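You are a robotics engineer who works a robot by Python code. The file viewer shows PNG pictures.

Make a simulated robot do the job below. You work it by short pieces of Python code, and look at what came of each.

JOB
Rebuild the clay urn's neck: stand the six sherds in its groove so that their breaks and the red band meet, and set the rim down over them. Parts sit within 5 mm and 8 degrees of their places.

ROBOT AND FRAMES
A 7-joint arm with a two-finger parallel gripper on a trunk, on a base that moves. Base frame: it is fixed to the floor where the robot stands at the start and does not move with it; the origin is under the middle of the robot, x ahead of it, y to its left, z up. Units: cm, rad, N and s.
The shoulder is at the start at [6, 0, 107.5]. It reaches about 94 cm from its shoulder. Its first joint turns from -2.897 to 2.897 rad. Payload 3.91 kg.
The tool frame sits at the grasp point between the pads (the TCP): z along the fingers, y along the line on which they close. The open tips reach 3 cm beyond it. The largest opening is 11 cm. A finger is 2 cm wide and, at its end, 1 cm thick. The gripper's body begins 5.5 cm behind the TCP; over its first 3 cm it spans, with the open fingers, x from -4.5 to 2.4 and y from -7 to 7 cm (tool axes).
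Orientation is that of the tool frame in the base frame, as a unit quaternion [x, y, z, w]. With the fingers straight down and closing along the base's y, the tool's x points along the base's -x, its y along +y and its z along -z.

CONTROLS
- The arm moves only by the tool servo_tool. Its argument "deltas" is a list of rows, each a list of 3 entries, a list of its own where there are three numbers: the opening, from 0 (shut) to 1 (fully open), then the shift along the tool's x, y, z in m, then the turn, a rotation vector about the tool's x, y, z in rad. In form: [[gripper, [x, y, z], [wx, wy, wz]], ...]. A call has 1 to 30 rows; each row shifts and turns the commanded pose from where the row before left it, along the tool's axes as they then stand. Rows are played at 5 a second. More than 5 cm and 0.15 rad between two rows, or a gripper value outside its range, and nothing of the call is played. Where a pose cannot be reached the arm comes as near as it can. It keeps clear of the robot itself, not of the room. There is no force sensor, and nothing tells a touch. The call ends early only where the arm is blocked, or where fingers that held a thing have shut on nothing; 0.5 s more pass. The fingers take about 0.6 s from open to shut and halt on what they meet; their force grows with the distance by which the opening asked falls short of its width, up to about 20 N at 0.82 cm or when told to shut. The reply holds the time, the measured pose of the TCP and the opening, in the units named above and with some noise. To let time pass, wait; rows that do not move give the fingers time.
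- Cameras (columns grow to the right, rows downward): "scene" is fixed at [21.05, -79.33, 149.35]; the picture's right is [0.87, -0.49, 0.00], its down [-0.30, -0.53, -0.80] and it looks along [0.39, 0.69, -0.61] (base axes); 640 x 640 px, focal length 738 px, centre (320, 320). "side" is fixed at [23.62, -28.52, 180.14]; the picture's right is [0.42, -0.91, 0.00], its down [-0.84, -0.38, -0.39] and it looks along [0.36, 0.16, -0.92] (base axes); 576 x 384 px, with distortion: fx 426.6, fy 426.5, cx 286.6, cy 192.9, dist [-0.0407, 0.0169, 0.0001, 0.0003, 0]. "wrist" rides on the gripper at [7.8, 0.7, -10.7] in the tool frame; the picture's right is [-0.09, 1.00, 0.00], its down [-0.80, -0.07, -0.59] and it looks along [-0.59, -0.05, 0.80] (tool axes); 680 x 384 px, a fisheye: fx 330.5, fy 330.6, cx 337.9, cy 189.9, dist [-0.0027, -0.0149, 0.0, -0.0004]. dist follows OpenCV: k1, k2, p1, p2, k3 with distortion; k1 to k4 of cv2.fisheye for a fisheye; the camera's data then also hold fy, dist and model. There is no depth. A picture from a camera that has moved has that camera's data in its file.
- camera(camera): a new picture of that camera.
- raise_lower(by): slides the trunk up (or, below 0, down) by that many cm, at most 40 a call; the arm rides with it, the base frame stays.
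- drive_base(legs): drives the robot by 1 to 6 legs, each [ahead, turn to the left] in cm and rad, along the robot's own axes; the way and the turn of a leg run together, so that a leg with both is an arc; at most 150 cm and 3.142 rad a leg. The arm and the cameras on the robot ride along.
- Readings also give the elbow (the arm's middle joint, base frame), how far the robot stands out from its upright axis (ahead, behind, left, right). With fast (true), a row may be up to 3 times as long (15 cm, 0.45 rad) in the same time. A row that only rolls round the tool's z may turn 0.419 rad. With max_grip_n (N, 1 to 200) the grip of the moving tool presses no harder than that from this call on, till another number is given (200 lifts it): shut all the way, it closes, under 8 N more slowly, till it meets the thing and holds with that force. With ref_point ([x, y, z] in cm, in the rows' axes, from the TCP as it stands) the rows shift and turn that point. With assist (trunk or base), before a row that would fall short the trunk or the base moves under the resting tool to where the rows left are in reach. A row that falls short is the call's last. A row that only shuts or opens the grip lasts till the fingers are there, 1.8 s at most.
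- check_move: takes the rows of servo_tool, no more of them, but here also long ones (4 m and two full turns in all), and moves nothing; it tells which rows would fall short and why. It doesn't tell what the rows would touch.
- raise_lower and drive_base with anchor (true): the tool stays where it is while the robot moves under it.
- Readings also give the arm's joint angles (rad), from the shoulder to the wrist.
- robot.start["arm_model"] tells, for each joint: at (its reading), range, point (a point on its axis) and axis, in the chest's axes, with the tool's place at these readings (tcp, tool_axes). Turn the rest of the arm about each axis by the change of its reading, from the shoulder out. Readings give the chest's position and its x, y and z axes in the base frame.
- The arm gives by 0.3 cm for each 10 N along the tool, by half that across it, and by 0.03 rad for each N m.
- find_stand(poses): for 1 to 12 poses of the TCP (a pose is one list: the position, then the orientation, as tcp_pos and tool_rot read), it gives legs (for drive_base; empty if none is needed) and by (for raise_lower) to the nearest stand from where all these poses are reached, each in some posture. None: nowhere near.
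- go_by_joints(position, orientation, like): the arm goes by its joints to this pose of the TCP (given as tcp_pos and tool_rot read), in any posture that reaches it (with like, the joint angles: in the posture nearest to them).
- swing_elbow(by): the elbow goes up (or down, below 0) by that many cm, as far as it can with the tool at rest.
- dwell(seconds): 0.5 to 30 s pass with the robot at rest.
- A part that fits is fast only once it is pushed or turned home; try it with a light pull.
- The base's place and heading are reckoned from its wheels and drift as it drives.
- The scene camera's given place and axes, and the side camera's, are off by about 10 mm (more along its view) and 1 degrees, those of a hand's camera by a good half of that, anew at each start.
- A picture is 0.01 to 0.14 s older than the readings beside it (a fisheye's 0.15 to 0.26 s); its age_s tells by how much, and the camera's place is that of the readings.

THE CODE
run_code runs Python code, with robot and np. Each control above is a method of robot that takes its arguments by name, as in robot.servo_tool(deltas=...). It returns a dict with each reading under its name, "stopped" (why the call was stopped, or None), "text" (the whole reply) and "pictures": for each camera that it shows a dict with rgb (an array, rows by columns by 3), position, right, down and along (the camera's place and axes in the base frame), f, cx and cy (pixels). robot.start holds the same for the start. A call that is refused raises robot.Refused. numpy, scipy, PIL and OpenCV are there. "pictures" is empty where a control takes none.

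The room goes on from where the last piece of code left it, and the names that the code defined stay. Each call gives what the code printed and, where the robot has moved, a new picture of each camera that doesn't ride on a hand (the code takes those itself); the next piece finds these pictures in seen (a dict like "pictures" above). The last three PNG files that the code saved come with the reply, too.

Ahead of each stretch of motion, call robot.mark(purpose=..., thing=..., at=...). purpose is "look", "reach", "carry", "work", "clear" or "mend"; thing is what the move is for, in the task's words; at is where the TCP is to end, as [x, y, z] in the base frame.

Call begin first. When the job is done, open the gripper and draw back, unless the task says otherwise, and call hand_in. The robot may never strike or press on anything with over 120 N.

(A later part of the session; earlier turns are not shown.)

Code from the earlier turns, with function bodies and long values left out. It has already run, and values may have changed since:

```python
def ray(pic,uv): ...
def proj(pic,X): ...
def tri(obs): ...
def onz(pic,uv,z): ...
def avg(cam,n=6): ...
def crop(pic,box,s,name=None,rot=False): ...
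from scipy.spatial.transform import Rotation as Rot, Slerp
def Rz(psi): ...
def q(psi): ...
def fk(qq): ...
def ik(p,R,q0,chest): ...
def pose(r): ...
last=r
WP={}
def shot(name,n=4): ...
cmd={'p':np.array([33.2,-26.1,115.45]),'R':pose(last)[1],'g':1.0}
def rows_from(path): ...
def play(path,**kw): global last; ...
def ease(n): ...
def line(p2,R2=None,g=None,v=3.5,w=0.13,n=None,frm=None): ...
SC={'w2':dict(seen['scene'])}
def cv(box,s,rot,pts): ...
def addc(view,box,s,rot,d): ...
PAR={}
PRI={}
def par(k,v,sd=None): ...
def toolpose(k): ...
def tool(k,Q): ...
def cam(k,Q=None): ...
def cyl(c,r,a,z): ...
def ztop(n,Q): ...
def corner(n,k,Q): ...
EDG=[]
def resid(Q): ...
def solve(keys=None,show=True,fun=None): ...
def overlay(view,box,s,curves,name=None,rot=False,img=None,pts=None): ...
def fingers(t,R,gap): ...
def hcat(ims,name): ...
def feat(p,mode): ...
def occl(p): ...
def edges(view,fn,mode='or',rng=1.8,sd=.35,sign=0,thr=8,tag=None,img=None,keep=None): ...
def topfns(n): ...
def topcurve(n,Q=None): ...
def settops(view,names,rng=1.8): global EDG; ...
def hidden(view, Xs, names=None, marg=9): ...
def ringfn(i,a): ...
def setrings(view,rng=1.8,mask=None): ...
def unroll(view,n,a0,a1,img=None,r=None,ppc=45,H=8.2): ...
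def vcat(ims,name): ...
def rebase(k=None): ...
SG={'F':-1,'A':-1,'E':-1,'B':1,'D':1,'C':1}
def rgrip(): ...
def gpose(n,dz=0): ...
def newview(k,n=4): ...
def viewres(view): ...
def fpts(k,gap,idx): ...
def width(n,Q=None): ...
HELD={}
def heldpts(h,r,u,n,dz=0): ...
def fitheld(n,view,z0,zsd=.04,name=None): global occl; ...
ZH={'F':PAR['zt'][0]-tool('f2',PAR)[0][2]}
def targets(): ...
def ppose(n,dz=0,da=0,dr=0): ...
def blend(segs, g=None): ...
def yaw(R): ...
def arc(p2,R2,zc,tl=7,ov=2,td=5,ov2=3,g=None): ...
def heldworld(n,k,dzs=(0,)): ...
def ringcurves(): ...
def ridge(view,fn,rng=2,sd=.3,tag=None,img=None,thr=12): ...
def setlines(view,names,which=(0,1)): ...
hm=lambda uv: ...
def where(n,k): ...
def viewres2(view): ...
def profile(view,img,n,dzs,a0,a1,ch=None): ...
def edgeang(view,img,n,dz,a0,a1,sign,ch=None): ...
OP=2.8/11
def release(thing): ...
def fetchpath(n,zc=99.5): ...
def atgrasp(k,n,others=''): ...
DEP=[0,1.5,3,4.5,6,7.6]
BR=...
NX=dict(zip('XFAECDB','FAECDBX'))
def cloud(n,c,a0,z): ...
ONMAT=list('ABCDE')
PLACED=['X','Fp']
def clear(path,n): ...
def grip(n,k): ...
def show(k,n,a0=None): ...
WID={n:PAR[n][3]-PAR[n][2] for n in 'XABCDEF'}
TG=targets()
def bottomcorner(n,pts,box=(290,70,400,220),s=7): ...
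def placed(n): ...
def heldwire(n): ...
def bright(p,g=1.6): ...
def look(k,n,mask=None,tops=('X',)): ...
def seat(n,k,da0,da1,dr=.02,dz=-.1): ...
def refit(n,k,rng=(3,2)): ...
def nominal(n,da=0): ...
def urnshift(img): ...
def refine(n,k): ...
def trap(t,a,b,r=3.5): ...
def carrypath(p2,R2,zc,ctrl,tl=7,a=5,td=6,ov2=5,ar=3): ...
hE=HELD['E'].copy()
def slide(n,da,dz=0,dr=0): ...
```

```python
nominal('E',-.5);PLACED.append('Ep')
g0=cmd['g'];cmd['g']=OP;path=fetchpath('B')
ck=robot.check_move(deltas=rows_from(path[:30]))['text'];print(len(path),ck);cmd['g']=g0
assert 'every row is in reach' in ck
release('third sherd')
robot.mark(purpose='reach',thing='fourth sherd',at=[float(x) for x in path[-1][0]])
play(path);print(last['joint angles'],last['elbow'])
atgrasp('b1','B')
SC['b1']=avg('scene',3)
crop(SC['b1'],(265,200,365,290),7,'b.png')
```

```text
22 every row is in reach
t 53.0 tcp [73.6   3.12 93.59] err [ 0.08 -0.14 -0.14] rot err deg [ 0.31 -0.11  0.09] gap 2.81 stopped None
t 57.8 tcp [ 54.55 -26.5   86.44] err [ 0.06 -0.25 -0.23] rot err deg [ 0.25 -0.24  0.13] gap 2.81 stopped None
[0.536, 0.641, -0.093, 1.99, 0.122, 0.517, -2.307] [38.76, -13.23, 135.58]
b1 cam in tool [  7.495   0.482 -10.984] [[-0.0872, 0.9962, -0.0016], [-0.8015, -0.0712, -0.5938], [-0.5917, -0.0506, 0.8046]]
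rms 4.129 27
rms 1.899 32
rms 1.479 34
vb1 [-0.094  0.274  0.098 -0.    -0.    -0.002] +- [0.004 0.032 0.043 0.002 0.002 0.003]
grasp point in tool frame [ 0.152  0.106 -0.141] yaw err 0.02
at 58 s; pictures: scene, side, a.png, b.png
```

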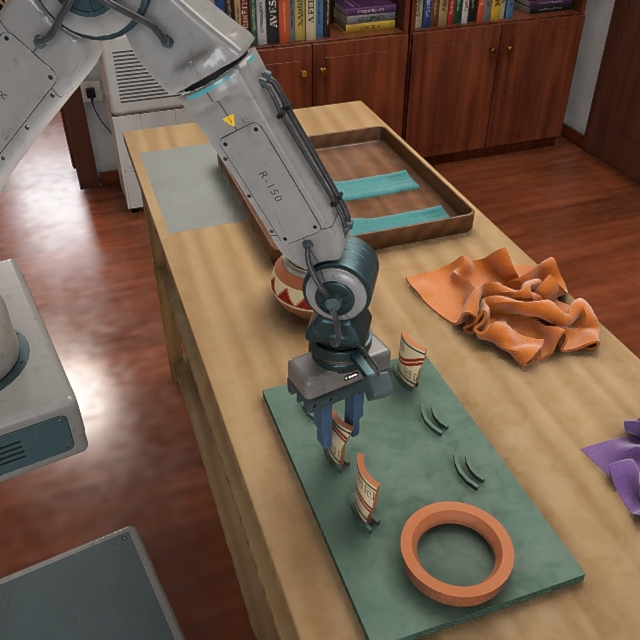

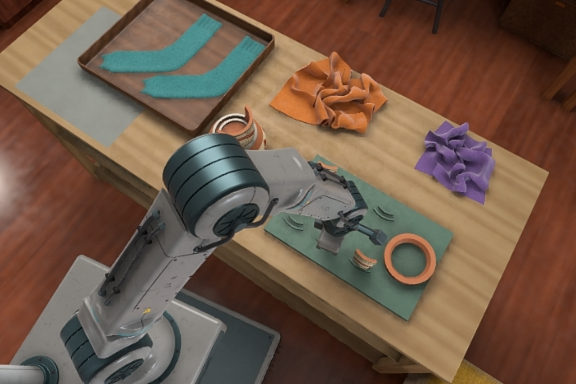

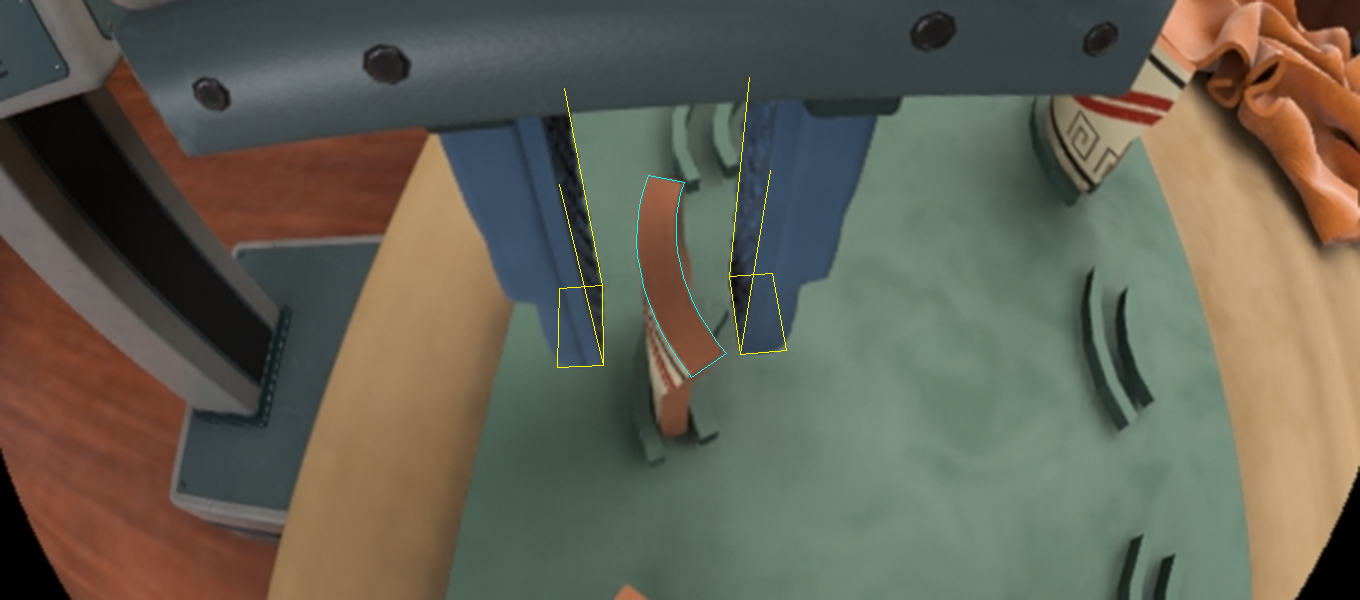

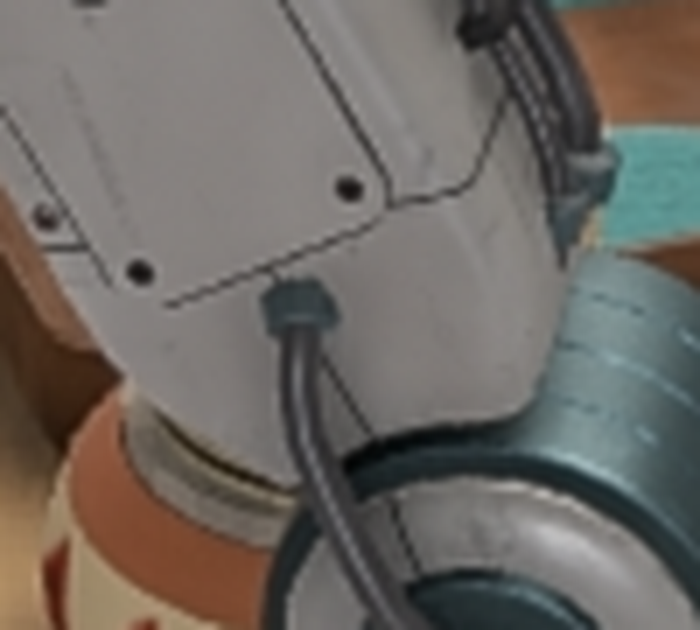

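```python
def refine(n,k):
    EDG[:]=[e for e in EDG if e[0]!=k];PRI['v'+k]=(np.zeros(6),np.array([.2,.2,.1,.003,.003,.004]))
    for it in range(2):
        settops(k,n,2);solve([n,'v'+k],show=it==1)
    print('width',WID[n],'->',PAR[n][3]-PAR[n][2]);WID[n]=PAR[n][3]-PAR[n][2];ZH[n]=PAR['zt'][0]-tool(k,PAR)[0][2]
    TG.update(targets());print(TG,sum(WID.values()))
    overlay(k,(280,70,390,230),7,[topcurve(n)],'a.png',True,pts=np.concatenate([e[2] for e in EDG if e[0]==k]))
def grip(n,k):
    rebase(k);p,R=gpose(n);d=cmd['R'].T@(p-cmd['p']);d=cmd['R']@(d*[.5,.7,0]);print('correction',d.round(2));p=cmd['p']+d
    play([(p,R,1.9/11),(p,R,0.)],max_grip_n=12)
    newview(k+'g',3);fitheld(n,k+'g',ZH[n],zsd=.06,name='c.png')
refine('B','b1')
grip('B','b1')
p,R=ppose('B',1.8,-4);print(p,yaw(R))
path=carrypath(p,R,98.5,p+cyl([0,0],13,yaw(R)-90+5,0))
cl=clear(path,'B');print(len(path),cl)
print([ (x[0].round(1).tolist(),round(yaw(x[1]))) for x in path[::2]])
ck=robot.check_move(deltas=rows_from(path))['text'];print(ck)
```

```text
rms 0.758 2909
rms 0.754 2908
B [ 59.045 -26.163 161.316 212.928] +- [0.003 0.011 0.158 0.151]
vb1 [-0.092  0.247  0.131 -0.    -0.    -0.003] +- [0.005 0.032 0.045 0.003 0.003 0.003]
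width 51.56939169586411 -> 51.6119584382981
{'F': np.float64(195.61165763747758), 'A': np.float64(247.59037925183966), 'E': np.float64(298.5408192120733), 'C': np.float64(342.41335400169015), 'D': np.float64(408.4355942012074), 'B': np.float64(470.47292553402053)} 355.918457810994
correction [-0.07 -0.06 -0.  ]
t 59.0 tcp [ 54.33 -26.45  86.68] err [-0.19 -0.27  0.02] rot err deg [-0.08  0.08  0.13] gap 0.81 stopped None
b1g cam in tool [  7.505   0.614 -10.669] [[-0.0877, 0.9962, 0.0016], [-0.8002, -0.0695, -0.5955], [-0.5931, -0.0535, 0.8033]]
rms 2.283 62
rms 1.146 55
rms 0.963 55
held B [   0.073    4.528    0.295 -109.785] expected [   0.       4.56     0.107 -109.684]
[67.30991688  9.81251493 95.23686735] 216.25800920645025
23 [ 3.5  3.9  4.4  4.7  5.2  6.4  7.6  9.2 11.4 13.9 14.1 13.8 10.5  7.5  5.   3.2  2.5  2.9  2.5  1.1  0.6  0.5  0.4]
[([54.5, -26.2, 87.2], 271), ([54.5, -26.2, 91.3], 271), ([54.5, -26.2, 96.3], 269), ([54.7, -24.7, 98.5], 263), ([55.1, -20.5, 98.5], 255), ([55.8, -14.1, 98.5], 247), ([56.9, -6.5, 98.5], 240), ([58.5, 1.3, 98.5], 232), ([60.8, 8.1, 98.5], 225), ([64.6, 11.5, 97.7], 218), ([67.1, 10.1, 96.1], 216), ([67.3, 9.8, 95.2], 216)]
every row is in reach
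at 59 s; pictures: scene, side, a.png, c.png
```

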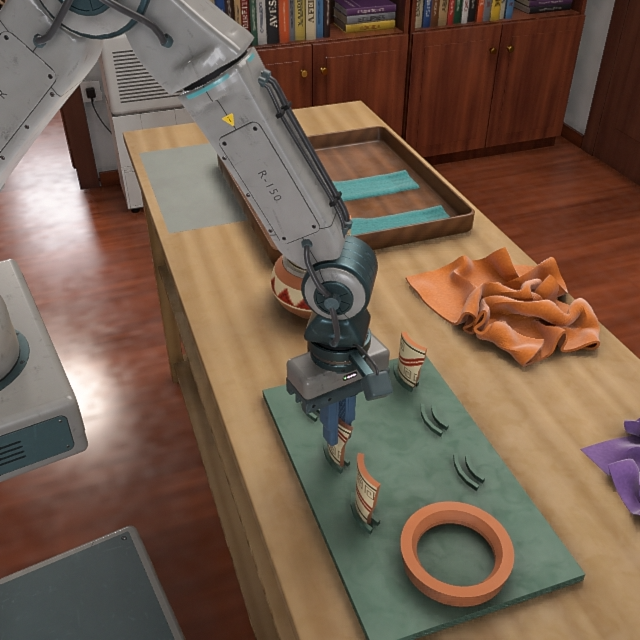

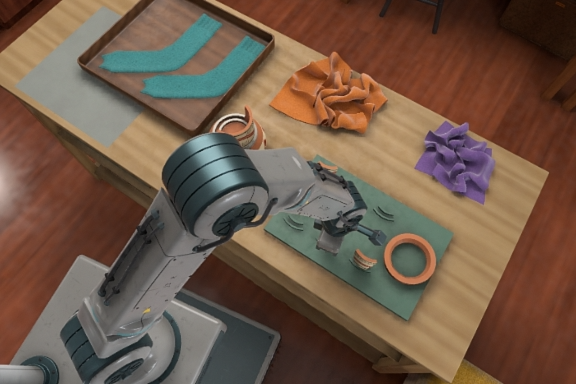

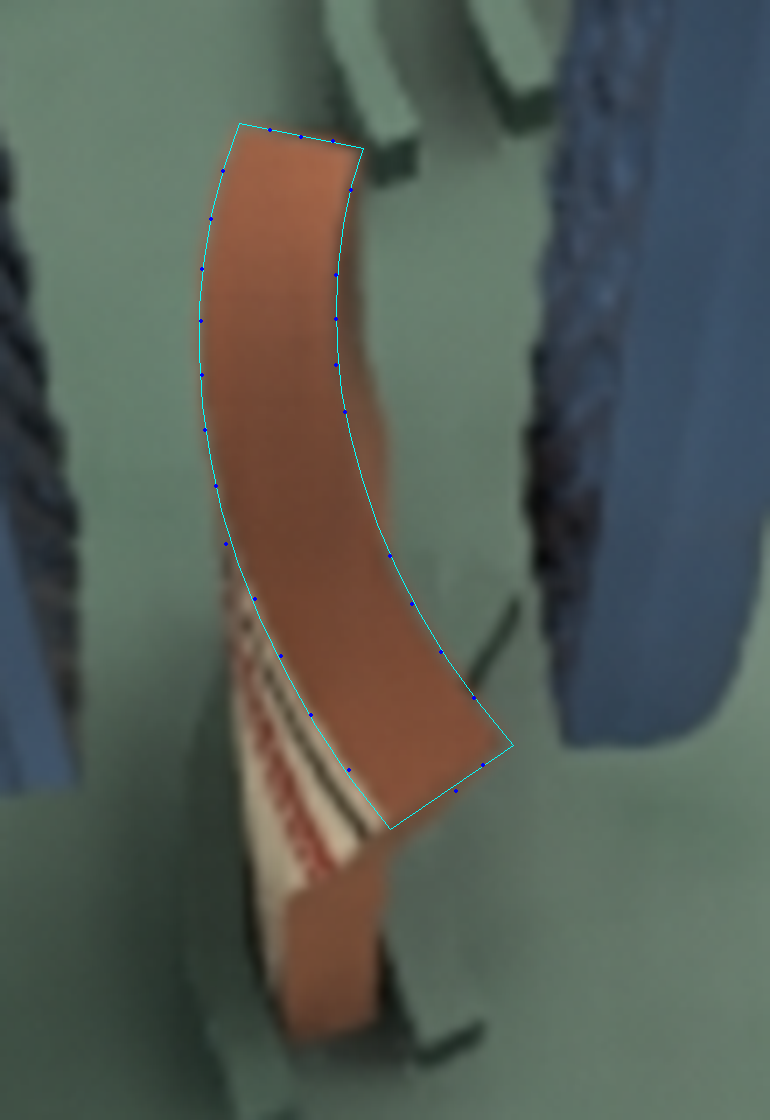

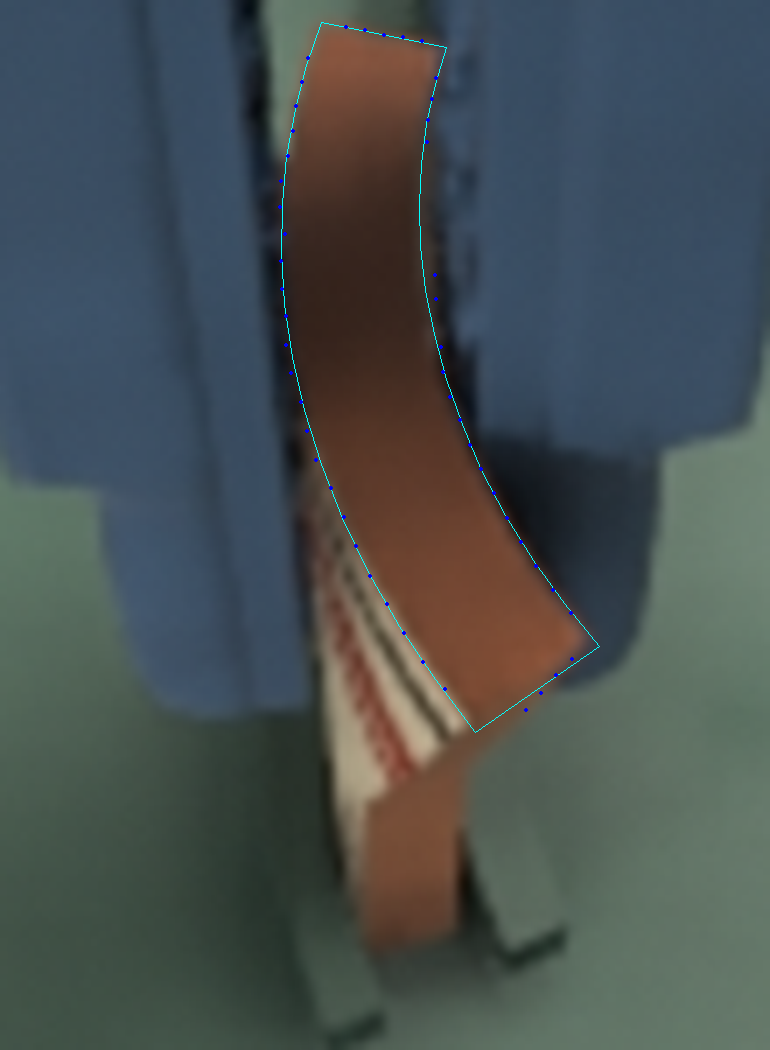

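```python
fitheld('B','b1g',.14,zsd=.005)
def carrypath(p2,R2,zc,ctrl,tl=7,a=5,td=6,ov2=5,ar=3,v=3.3):
    p=cmd['p'];R=cmd['R'];dy=np.radians(yaw(R2)-yaw(R));rest=Rot.from_matrix(R2@(Rot.from_rotvec([0,0,dy]).as_matrix()@R).T).as_rotvec()
    u=np.linspace(0,1,200)[:,None];B=(1-u)**2*p[:2]+2*u*(1-u)*np.array(ctrl[:2])+u**2*p2[:2];L=np.r_[0,np.cumsum(np.linalg.norm(np.diff(B,axis=0),axis=1))]
    b=int(np.ceil(max(a+np.pi/2*L[-1]/v,ar+abs(dy)/.146+3.5+1)))
    e=lambda t,a,b:(1-np.cos(np.pi*np.clip((t-a)/(b-a),0,1)))/2;out=[]
    for t in range(1,max(b,b-ov2+td)+1):
        s=e(t,a,b);sr=trap(t,ar,b-1);z=p[2]+(zc-p[2])*e(t,0,tl)+(p2[2]-zc)*e(t,b-ov2,b-ov2+td)
        out.append((np.array([np.interp(s*L[-1],L,B[:,0]),np.interp(s*L[-1],L,B[:,1]),z]),Rot.from_rotvec(rest*sr).as_matrix()@Rot.from_rotvec([0,0,dy*sr]).as_matrix()@R,cmd['g']))
    return out
p,R=ppose('B',2.0,-4.5)
path=carrypath(p,R,98.5,p+cyl([0,0],13,yaw(R)-90+8,0))
cl=clear(path,'B');print(len(path),cl)
ck=robot.check_move(deltas=rows_from(path))['text'];print(ck)
assert 'every row is in reach' in ck and cl.min()>=.4
robot.mark(purpose='carry',thing='fourth sherd',at=[float(x) for x in ppose('B')[0]])
play(path);ONMAT.remove('B')
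look('b2','B');show('b2','B')
```

```text
rms 2.314 61
rms 1.255 54
rms 0.994 54
held B [  -0.029    4.529    0.142 -109.896] expected [   0.       4.56     0.14  -109.684]
27 [ 3.6  4.   4.5  4.8  5.2  6.3  7.2  8.2  9.7 11.5 13.8 14.1 14.6 12.9 10.2  7.8  5.7  4.   3.   2.6  2.9  2.8  1.7  0.9  0.6  0.5  0.5]
every row is in reach
t 65.0 tcp [67.13  9.63 95.32] err [-0.12 -0.14 -0.27] rot err deg [-0.18  0.18  0.02] gap 0.81 stopped None
b2 cam in tool [  7.571   0.906 -10.827] [[-0.0907, 0.9959, 0.0003], [-0.8006, -0.0727, -0.5948], [-0.5923, -0.0542, 0.8038]]
rms 1.28 45
rms 1.382 72
vb2 [ 0.086 -0.127 -0.09   0.004 -0.003  0.002] +- [0.013 0.012 0.029 0.002 0.001 0.003]
top dr [-0.153 -0.123 -0.065] ang err [-4.07 -3.2  -2.59] dz [1.66 1.66 1.65]
bottom dr [-0.143 -0.115 -0.061] ang err [-4.1  -3.28 -2.7 ] dz [1.66 1.66 1.65]
at 65 s; pictures: scene, side, a.png, b.png
```

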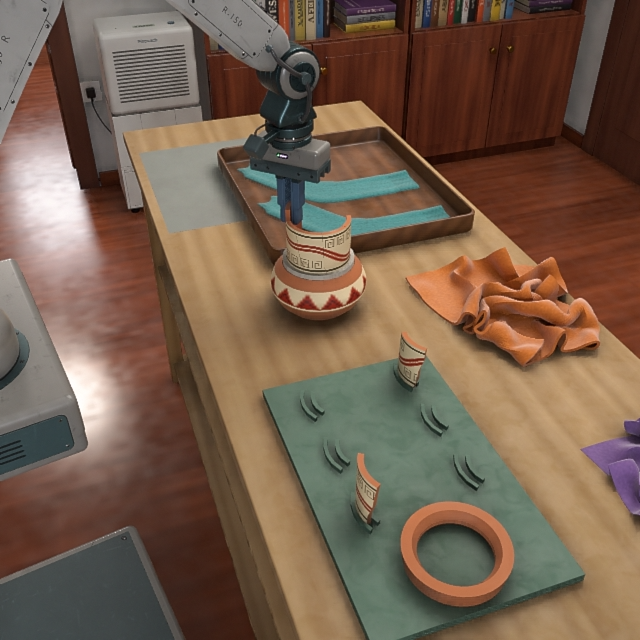

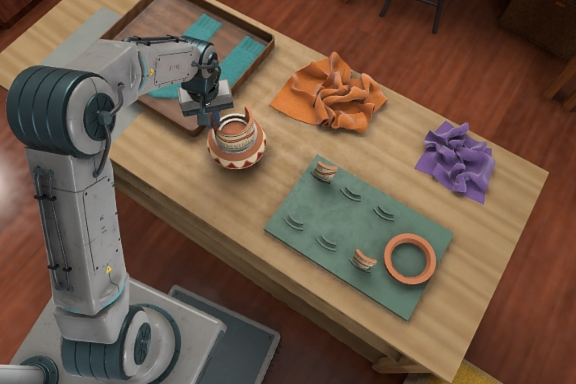

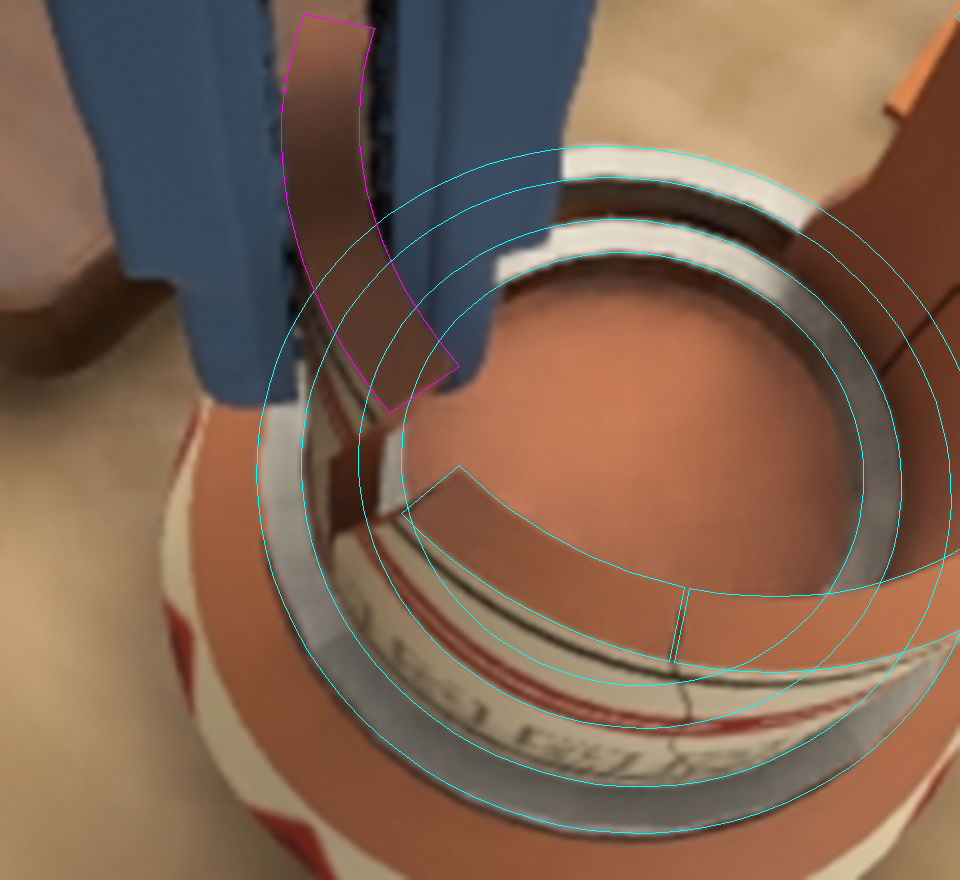

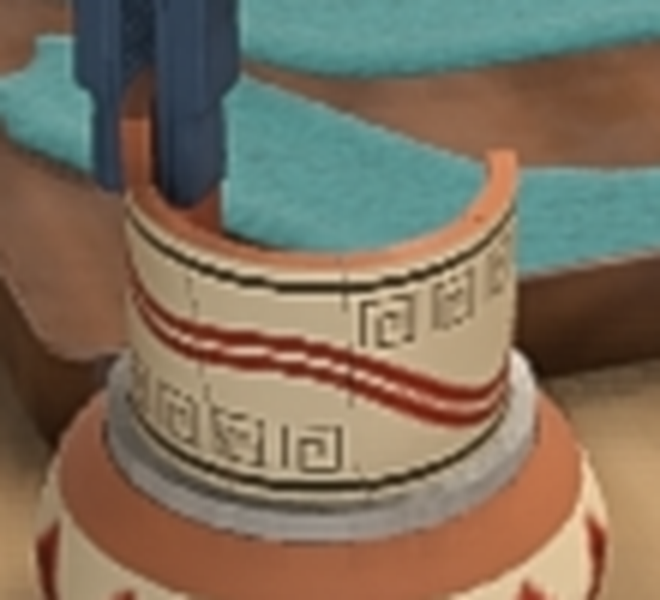

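```python
def hidden(view,Xs,names=None,marg=4):
    c=cam(view)['position'];U=PAR['X'];out=np.zeros(len(Xs),bool);d=c-Xs;d/=np.linalg.norm(d,axis=1,keepdims=True)
    for s in np.linspace(0.0,16,120):
        Pn=Xs+d*s
        rr=np.hypot(Pn[:,0]-U[0],Pn[:,1]-U[1]);an=np.degrees(np.arctan2(Pn[:,1]-U[1],Pn[:,0]-U[0]));dz=PAR['zu'][0]-Pn[:,2]
        for n in names or PLACED:
            lo=PAR[n][2]-marg+np.interp(dz,DEP,BR[n[0]]);hi=PAR[n][3]+marg+np.interp(dz,DEP,BR[NX[n[0]]])
            out|=(rr>4.05)&(rr<5.2)&(dz>-.3)&((an-lo)%360<hi-lo)
    return out
def setrings(view,rng=1.8,mask=None):
    EDG[:]=[e for e in EDG if e[5]!=(view,'ring')]
    a=np.arange(0,360,6.)
    for i in range(4):
        fn=ringfn(i,a);keep=~hidden(view,fn(PAR))
        if mask: keep&=mask(proj(cam(view),fn(PAR)))
        e=edges(view,fn,'b',rng,sign=1 if i%2==0 else -1,thr=12,tag=(view,'ring'),keep=keep,sd=.45)
        if e: EDG.append(e)
hm2=lambda uv:~((uv[:,0]>310)&(uv[:,0]<360)&(uv[:,1]>70))
def relook(k,n,tops=('X',),rngs=(2,)):
    for rng in rngs:
        setrings(k,rng,hm if SG[n]<0 else hm2);setlines(k,'X',(0,))
        if rng==2 and tops: settops(k,tops,2)
        solve(['v'+k],fun=viewres2(k),show=rng==2)
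    where(n,k)
def look(k,n,tops=('X',)):
    newview(k,3);relook(k,n,tops,(4,2.5,2))
relook('b2','B')
rebase('b2');p,R=ppose('B',1.2,-1.0,0)
play(line(p,R,n=3))
look('b3','B');show('b3','B')
overlay('b3',(170,0,390,200),5,ringcurves()+[topcurve('X')],'c.png',True,pts=np.concatenate([e[2] for e in EDG if e[0]=='b3']))
```

```text
rms 1.255 105
vb2 [ 0.066 -0.129 -0.035  0.004 -0.001  0.004] +- [0.013 0.011 0.022 0.002 0.001 0.003]
top dr [-0.147 -0.112 -0.052] ang err [-3.81 -2.99 -2.46] dz [1.71 1.71 1.71]
bottom dr [-0.131 -0.092 -0.032] ang err [-3.65 -2.94 -2.52] dz [1.71 1.71 1.71]
t 65.9 tcp [66.95  9.66 94.84] err [-0.08  0.06  0.05] rot err deg [-0.32 -0.12 -0.21] gap 0.81 stopped None
b3 cam in tool [  7.551   0.717 -10.889] [[-0.0903, 0.9959, 0.0017], [-0.8008, -0.0716, -0.5946], [-0.592, -0.0551, 0.804]]
rms 1.13 85
rms 1.148 83
rms 1.103 106
vb3 [-0.029 -0.06  -0.026  0.001 -0.002 -0.002] +- [0.01  0.009 0.022 0.001 0.001 0.002]
top dr [0.029 0.036 0.038] ang err [-1.15 -1.26 -1.41] dz [1.27 1.27 1.28]
bottom dr [-0.021 -0.017 -0.008] ang err [-1.38 -1.2  -1.06] dz [1.27 1.27 1.28]
at 66 s; pictures: scene, side, a.png, b.png, c.png
```

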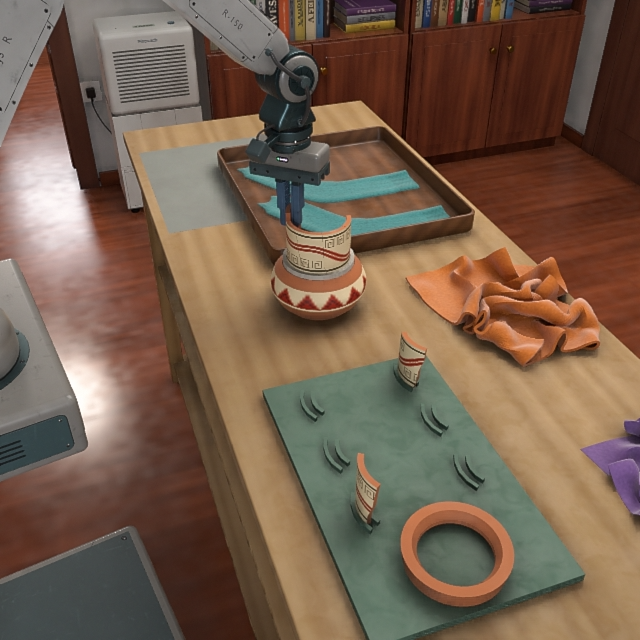

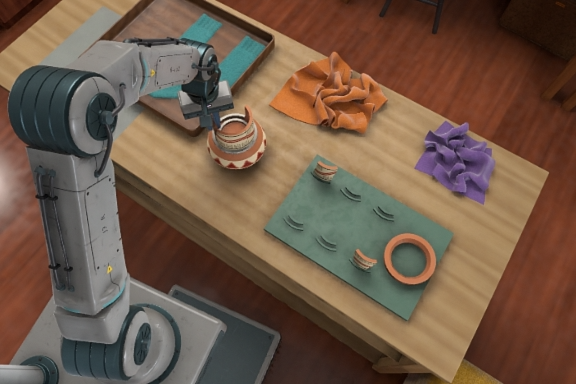

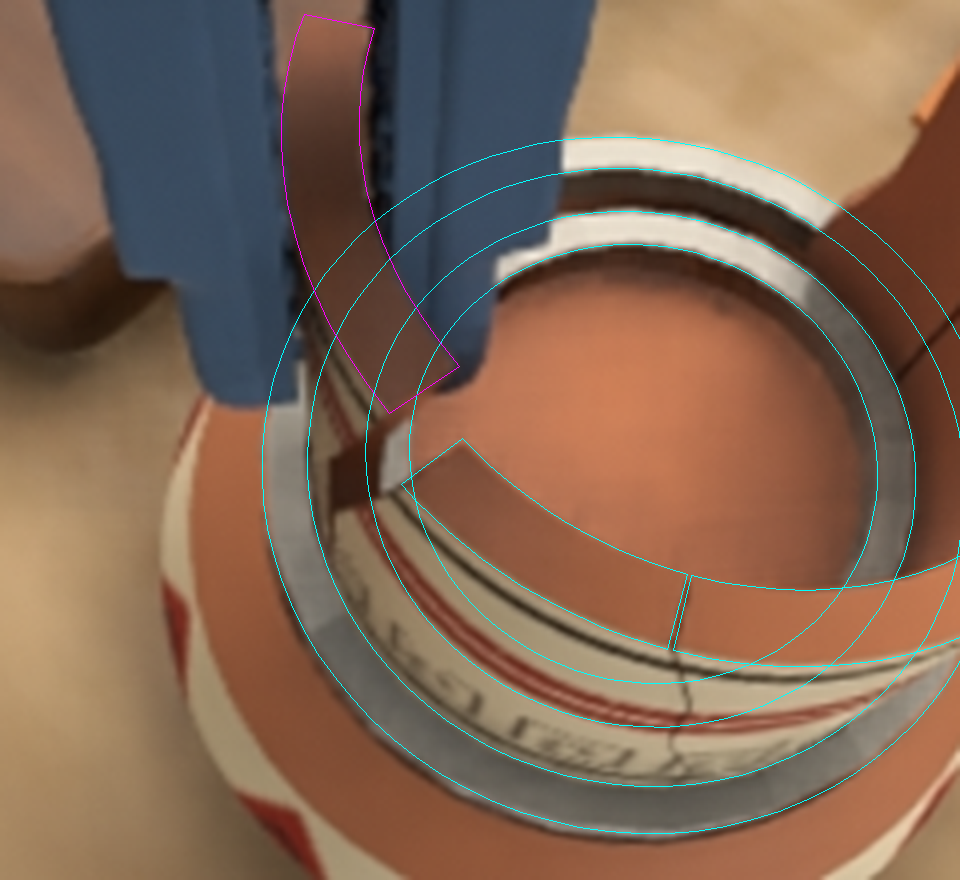

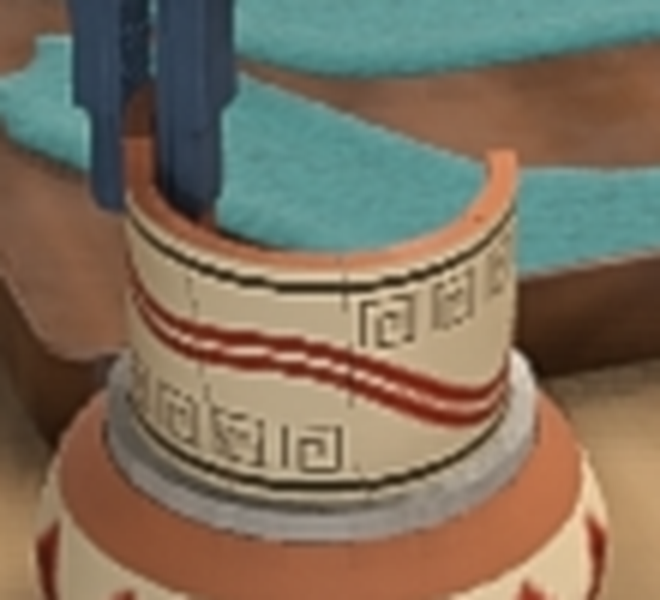

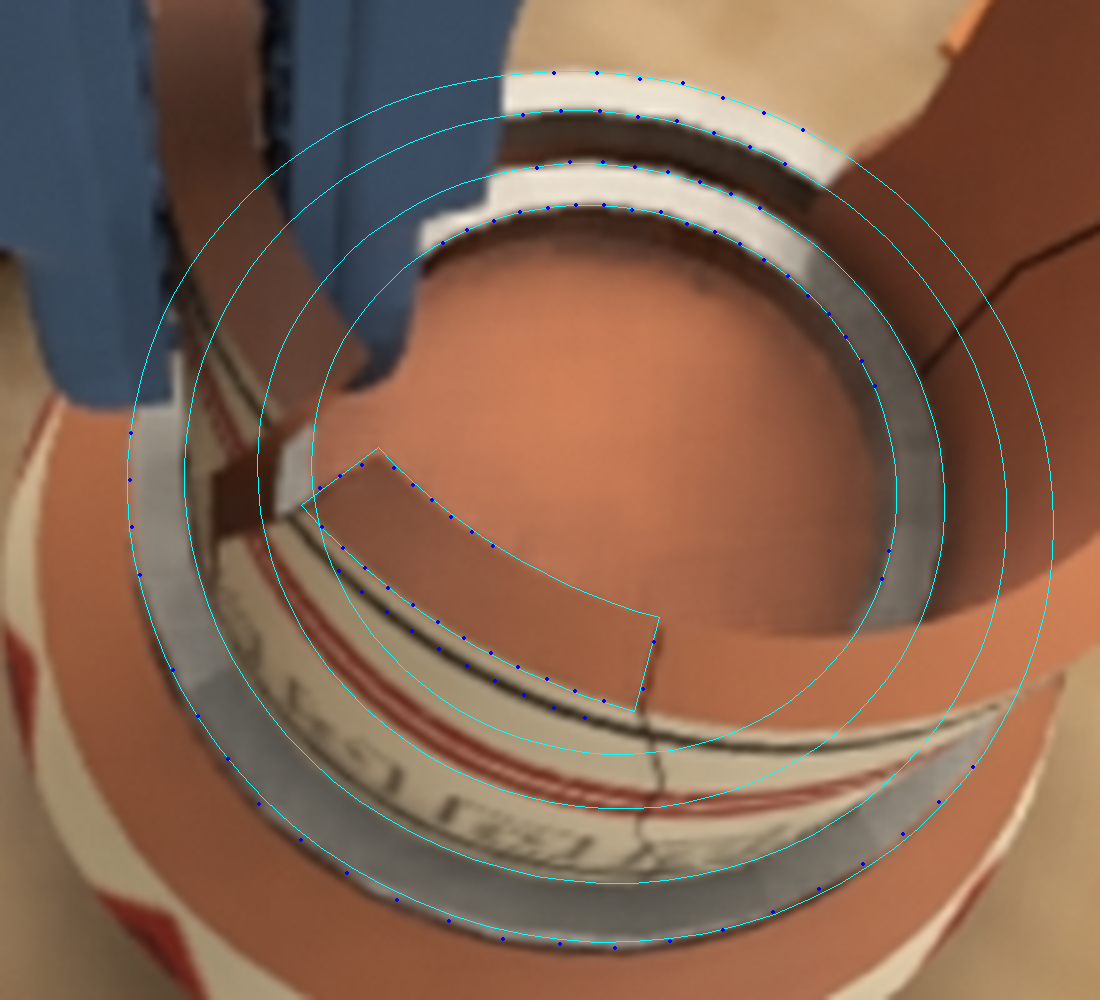

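```python
def seat(n,k,da0,da1,dr=.01,dz=-.04):
    rebase(k);p0,R0=ppose(n,dz,da0,dr);p1,R1=ppose(n,dz,da1,dr);d=p0-cmd['p']
    play(blend([(0,2,[d[0],d[1],0],Rot.from_matrix(R0@cmd['R'].T).as_rotvec()),(0,5,[0,0,d[2]],None),(1,4,p1-p0,Rot.from_matrix(R1@R0.T).as_rotvec())]))
seat('B','b3',-1.1,0.0,dr=0)
look('b4','B');show('b4','B');urnshift(SC['b4'])
crop(bright(WP['b4'],1.3),(230,30,390,190),6,'c.png',True)
```

```text
t 67.1 tcp [67.01  9.43 93.53] err [ 0.04 -0.12 -0.02] rot err deg [0.11 0.04 0.34] gap 0.81 stopped None
b4 cam in tool [  7.741   0.843 -10.814] [[-0.0887, 0.9961, 0.0004], [-0.8001, -0.071, -0.5956], [-0.5933, -0.0531, 0.8032]]
rms 1.212 80
rms 1.162 83
rms 1.249 111
vb4 [ 0.019  0.192  0.059 -0.001 -0.001 -0.001] +- [0.011 0.01  0.023 0.001 0.001 0.002]
top dr [ 0.099  0.045 -0.015] ang err [-1.03 -1.38 -1.41] dz [0.02 0.01 0.01]
bottom dr [ 0.104  0.043 -0.024] ang err [-1.22 -1.58 -1.58] dz [0.02 0.01 0.01]
urn shift px [0.02 0.05] 0.998
at 67 s; pictures: scene, side, a.png, b.png, c.png
```

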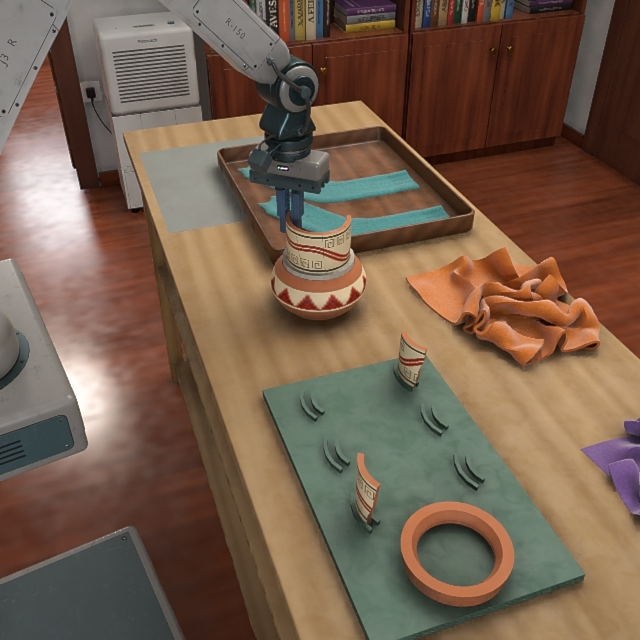

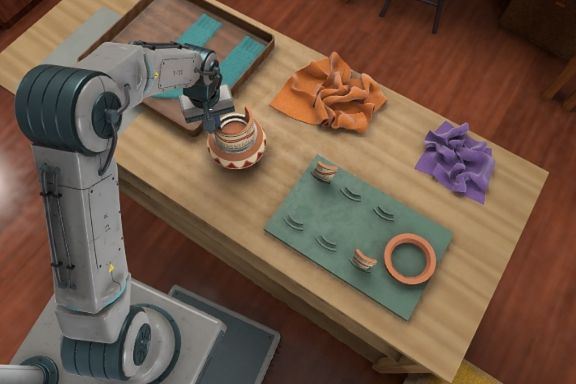

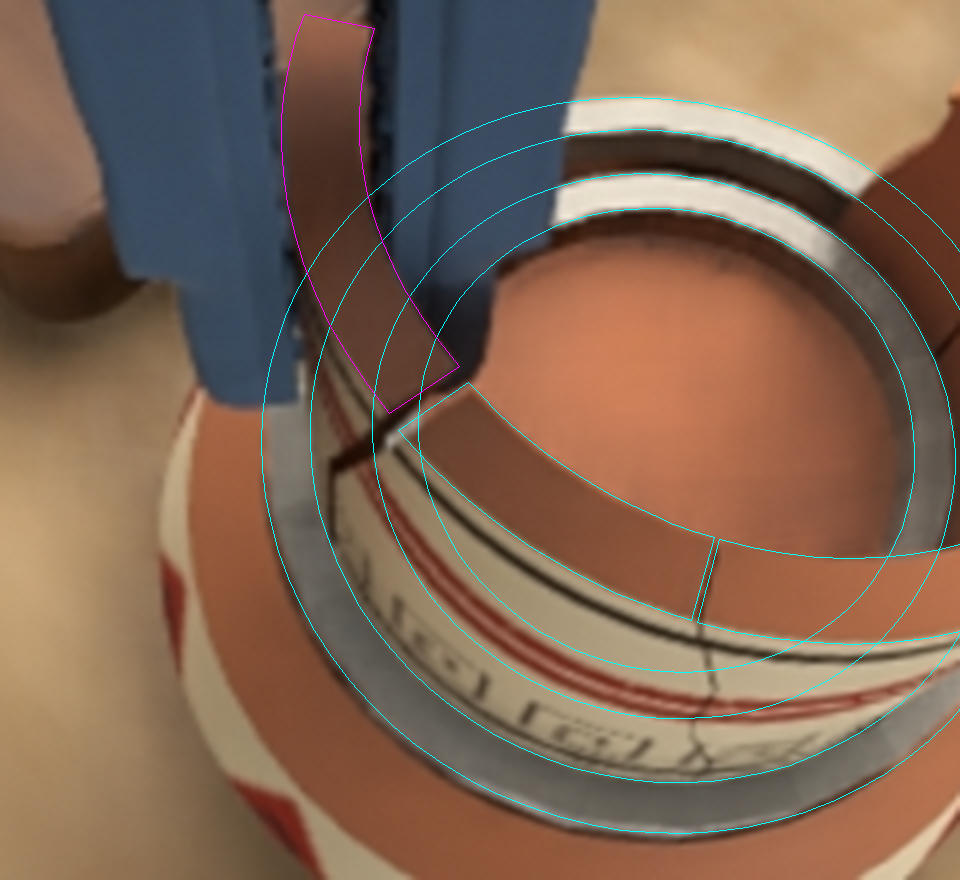

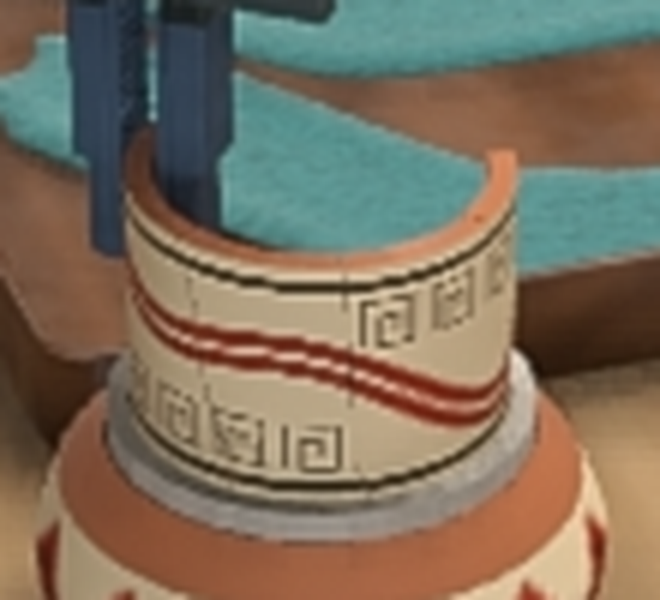

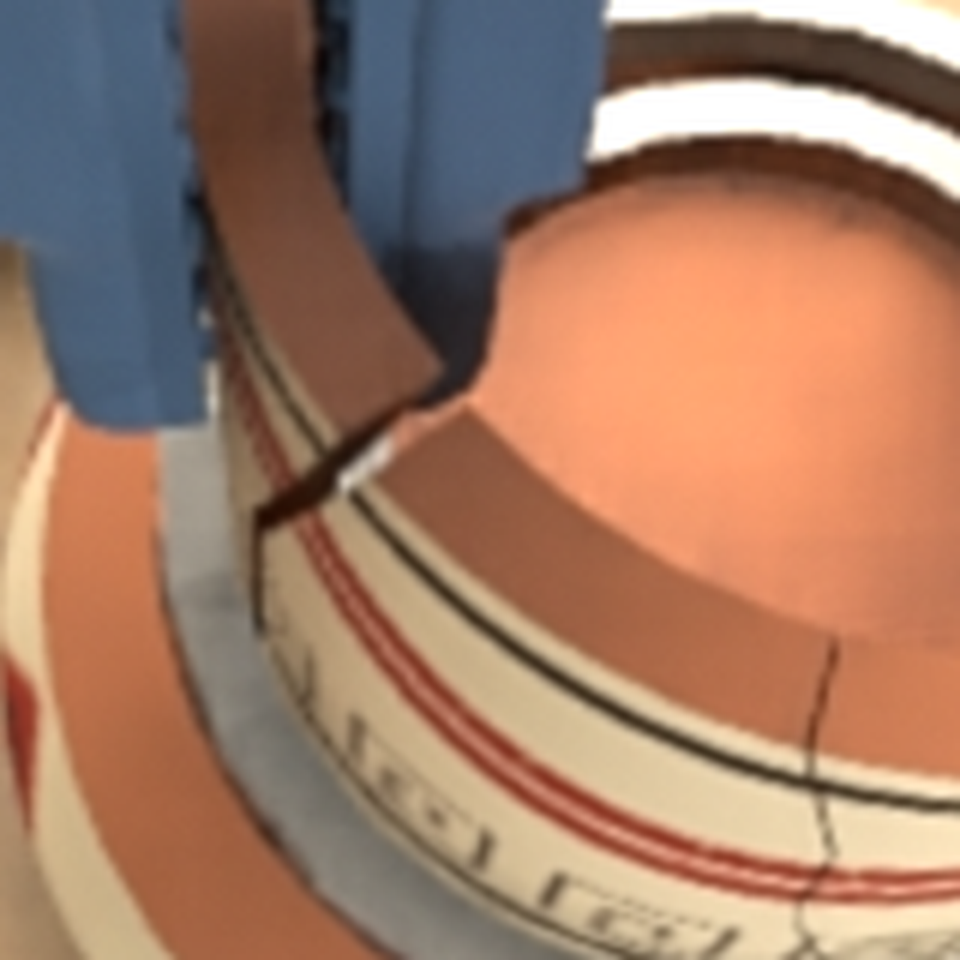

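```python
def slide(n,da,dz=0,dr=0,kr=1.):
    p0,R0=ppose(n);p1,R1=ppose(n,dz,da,dr)
    play(blend([(0,2,p1-p0,kr*Rot.from_matrix(R1@R0.T).as_rotvec())]))
slide('B',1.9,.07,-.02,.3)
look('b5','B');show('b5','B');urnshift(SC['b5'])
crop(bright(WP['b5'],1.3),(230,30,390,190),6,'c.png',True)
```

```text
t 67.8 tcp [66.81  9.52 93.68] err [-0.07  0.09  0.06] rot err deg [ 0.15 -0.07  0.39] gap 0.81 stopped None
b5 cam in tool [  7.58    0.644 -10.859] [[-0.089, 0.996, 0.0007], [-0.8019, -0.0713, -0.5932], [-0.5907, -0.0533, 0.8052]]
rms 1.309 80
rms 1.256 80
rms 1.214 106
vb5 [ 0.011  0.03  -0.214  0.     0.001 -0.001] +- [0.011 0.006 0.025 0.001 0.001 0.002]
top dr [0.049 0.034 0.014] ang err [0.56 0.39 0.31] dz [-0.1 -0.1 -0.1]
bottom dr [0.065 0.045 0.019] ang err [0.47 0.23 0.11] dz [-0.1 -0.1 -0.1]
urn shift px [0.02 0.06] 0.998
at 68 s; pictures: scene, side, a.png, b.png, c.png
```

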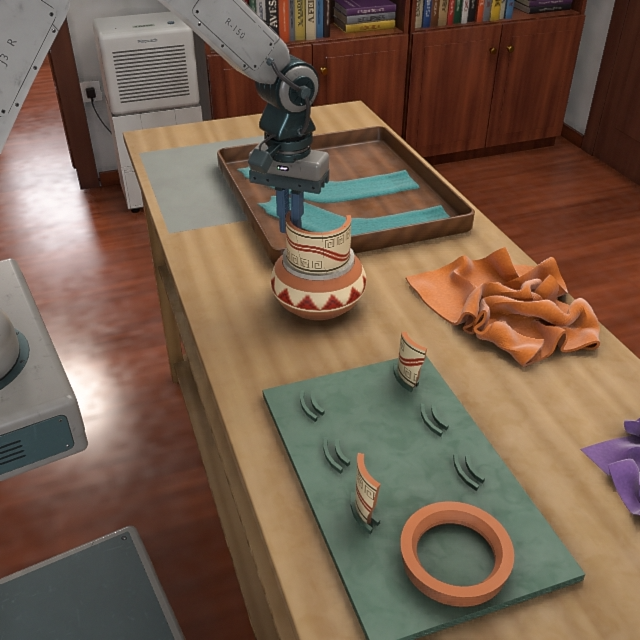

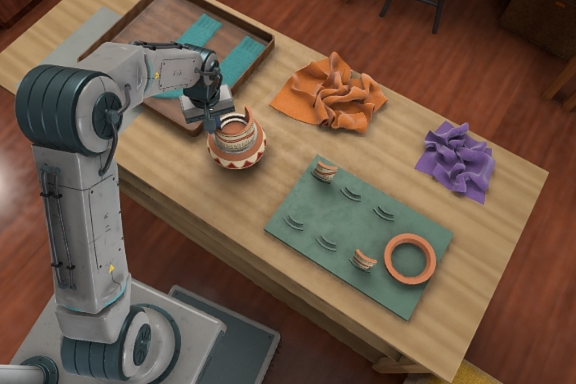

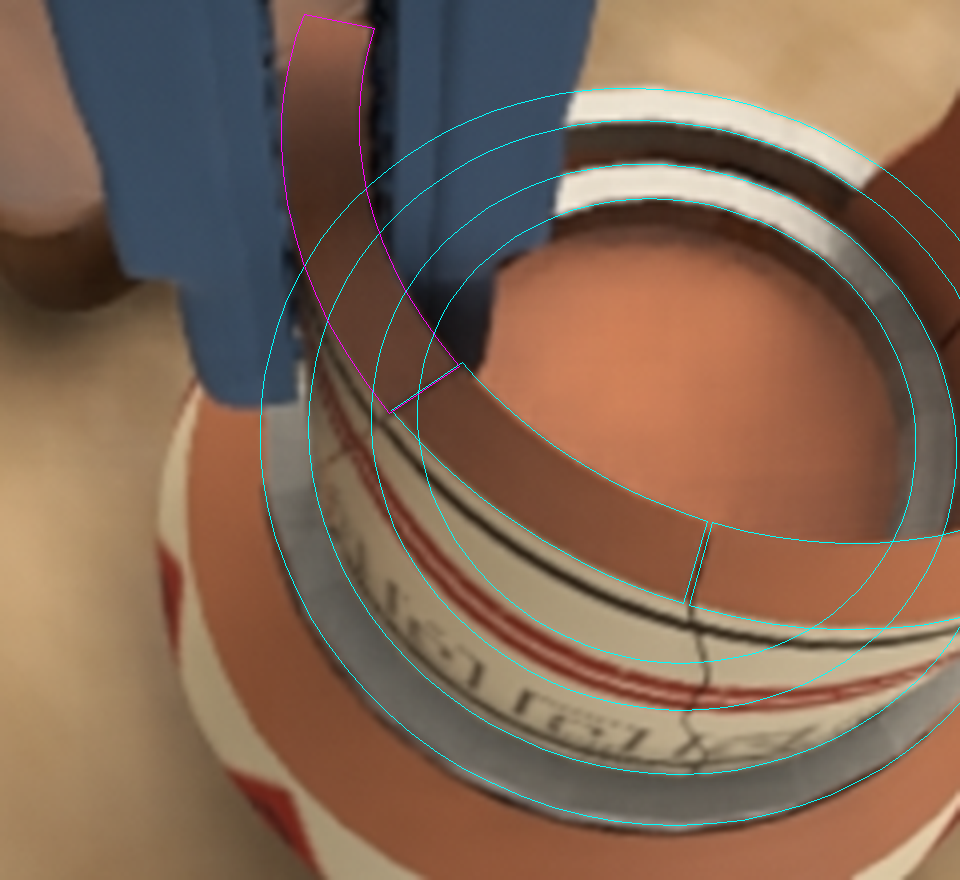

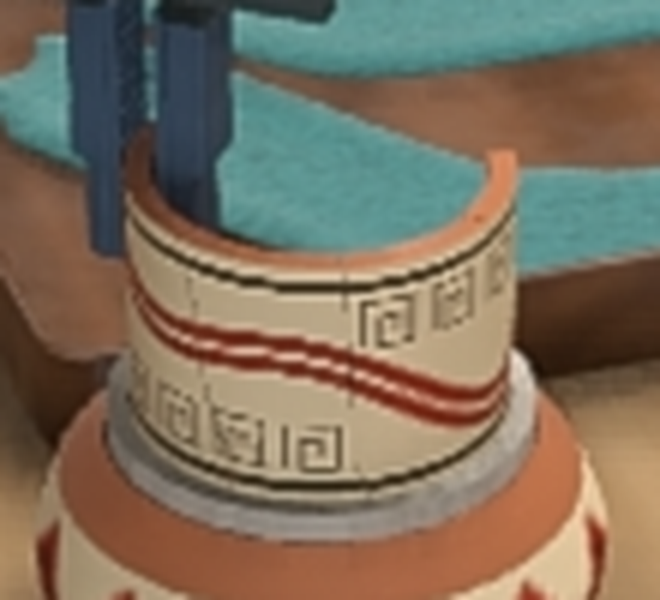

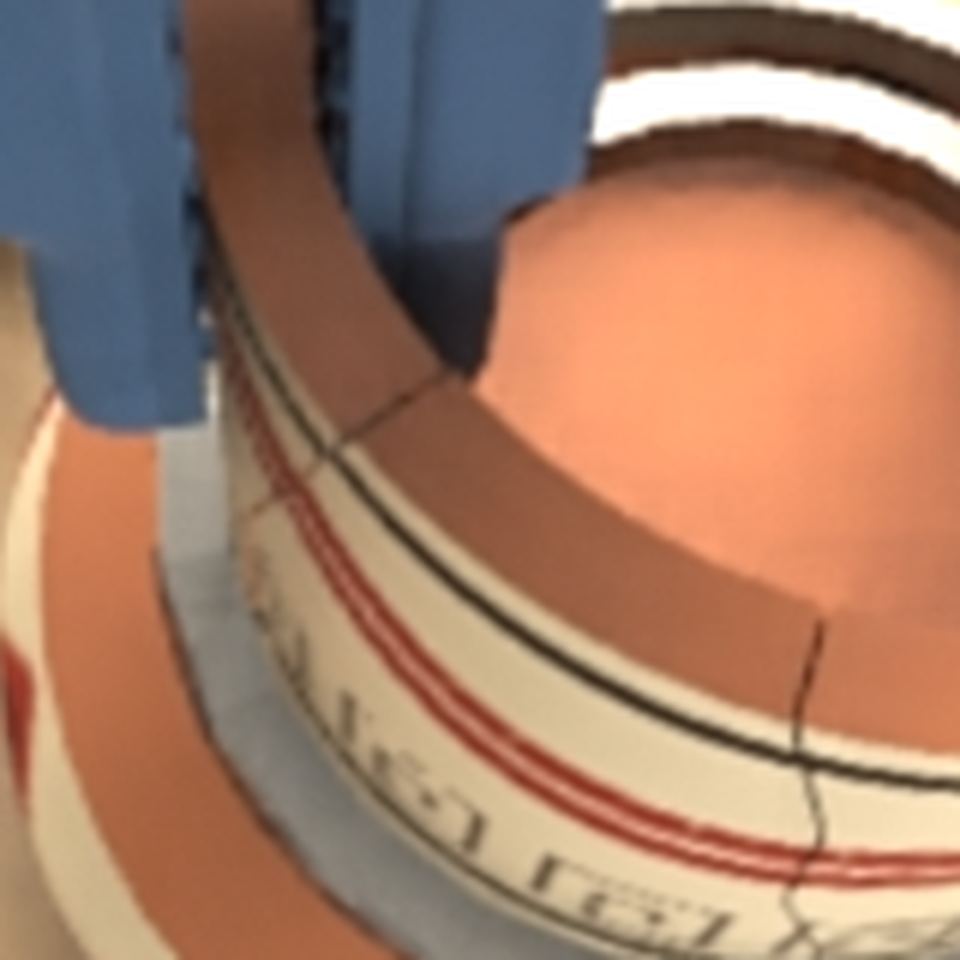

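```python
nominal('B',.3);PLACED.append('Bp')
g0=cmd['g'];cmd['g']=OP;path=fetchpath('D',100)
ck=robot.check_move(deltas=rows_from(path[:30]))['text'];print(len(path),ck);cmd['g']=g0
print([ (x[0].round(1).tolist(),round(yaw(x[1]))) for x in path])
assert 'every row is in reach' in ck
assert all(x[0][2]>99 for x in path[5:] if x[0][1]>-3)
release('fourth sherd')
robot.mark(purpose='reach',thing='fifth sherd',at=[float(x) for x in path[-1][0]])
play(path);print(last['joint angles'],last['elbow'])
atgrasp('d1','D')
SC['d1']=avg('scene',3)
crop(SC['d1'],(265,200,365,290),7,'b.png')
```

```text
19 every row is in reach
[([66.9, 9.4, 94.0], 221), ([66.9, 9.4, 95.2], 221), ([66.9, 9.4, 96.8], 221), ([66.9, 9.4, 98.4], 221), ([66.9, 8.9, 99.6], 222), ([67.2, 7.2, 100.0], 225), ([67.5, 4.6, 100.0], 230), ([67.9, 1.3, 100.0], 236), ([68.4, -2.6, 100.0], 243), ([68.9, -6.5, 100.0], 251), ([69.4, -10.4, 99.6], 258), ([69.9, -13.7, 98.4], 264), ([70.2, -16.3, 96.7], 269), ([70.4, -18.0, 94.5], 272), ([70.5, -18.5, 92.2], 273), ([70.5, -18.5, 90.0], 273), ([70.5, -18.5, 88.2], 273), ([70.5, -18.5, 87.1], 273), ([70.5, -18.5, 86.7], 273)]
t 68.4 tcp [66.82  9.51 93.67] err [-0.06  0.08  0.05] rot err deg [ 0.15 -0.07  0.39] gap 2.82 stopped None
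t 72.8 tcp [ 70.53 -18.59  86.53] err [ 0.06 -0.06 -0.14] rot err deg [0.08 0.08 0.24] gap 2.82 stopped None
[0.335, 0.831, 0.002, 1.567, 0.002, 0.744, -1.96] [45.69, -9.93, 130.26]
d1 cam in tool [  7.629   0.678 -10.9  ] [[-0.0878, 0.9961, 0.0011], [-0.801, -0.0698, -0.5947], [-0.5923, -0.053, 0.8039]]
rms 1.959 27
rms 0.831 26
rms 0.839 26
vd1 [ 0.052 -0.027 -0.011 -0.     0.     0.001] +- [0.006 0.038 0.044 0.002 0.002 0.002]
grasp point in tool frame [-0.027  0.162 -0.198] yaw err 0.29
at 73 s; pictures: scene, side, a.png, b.png
```

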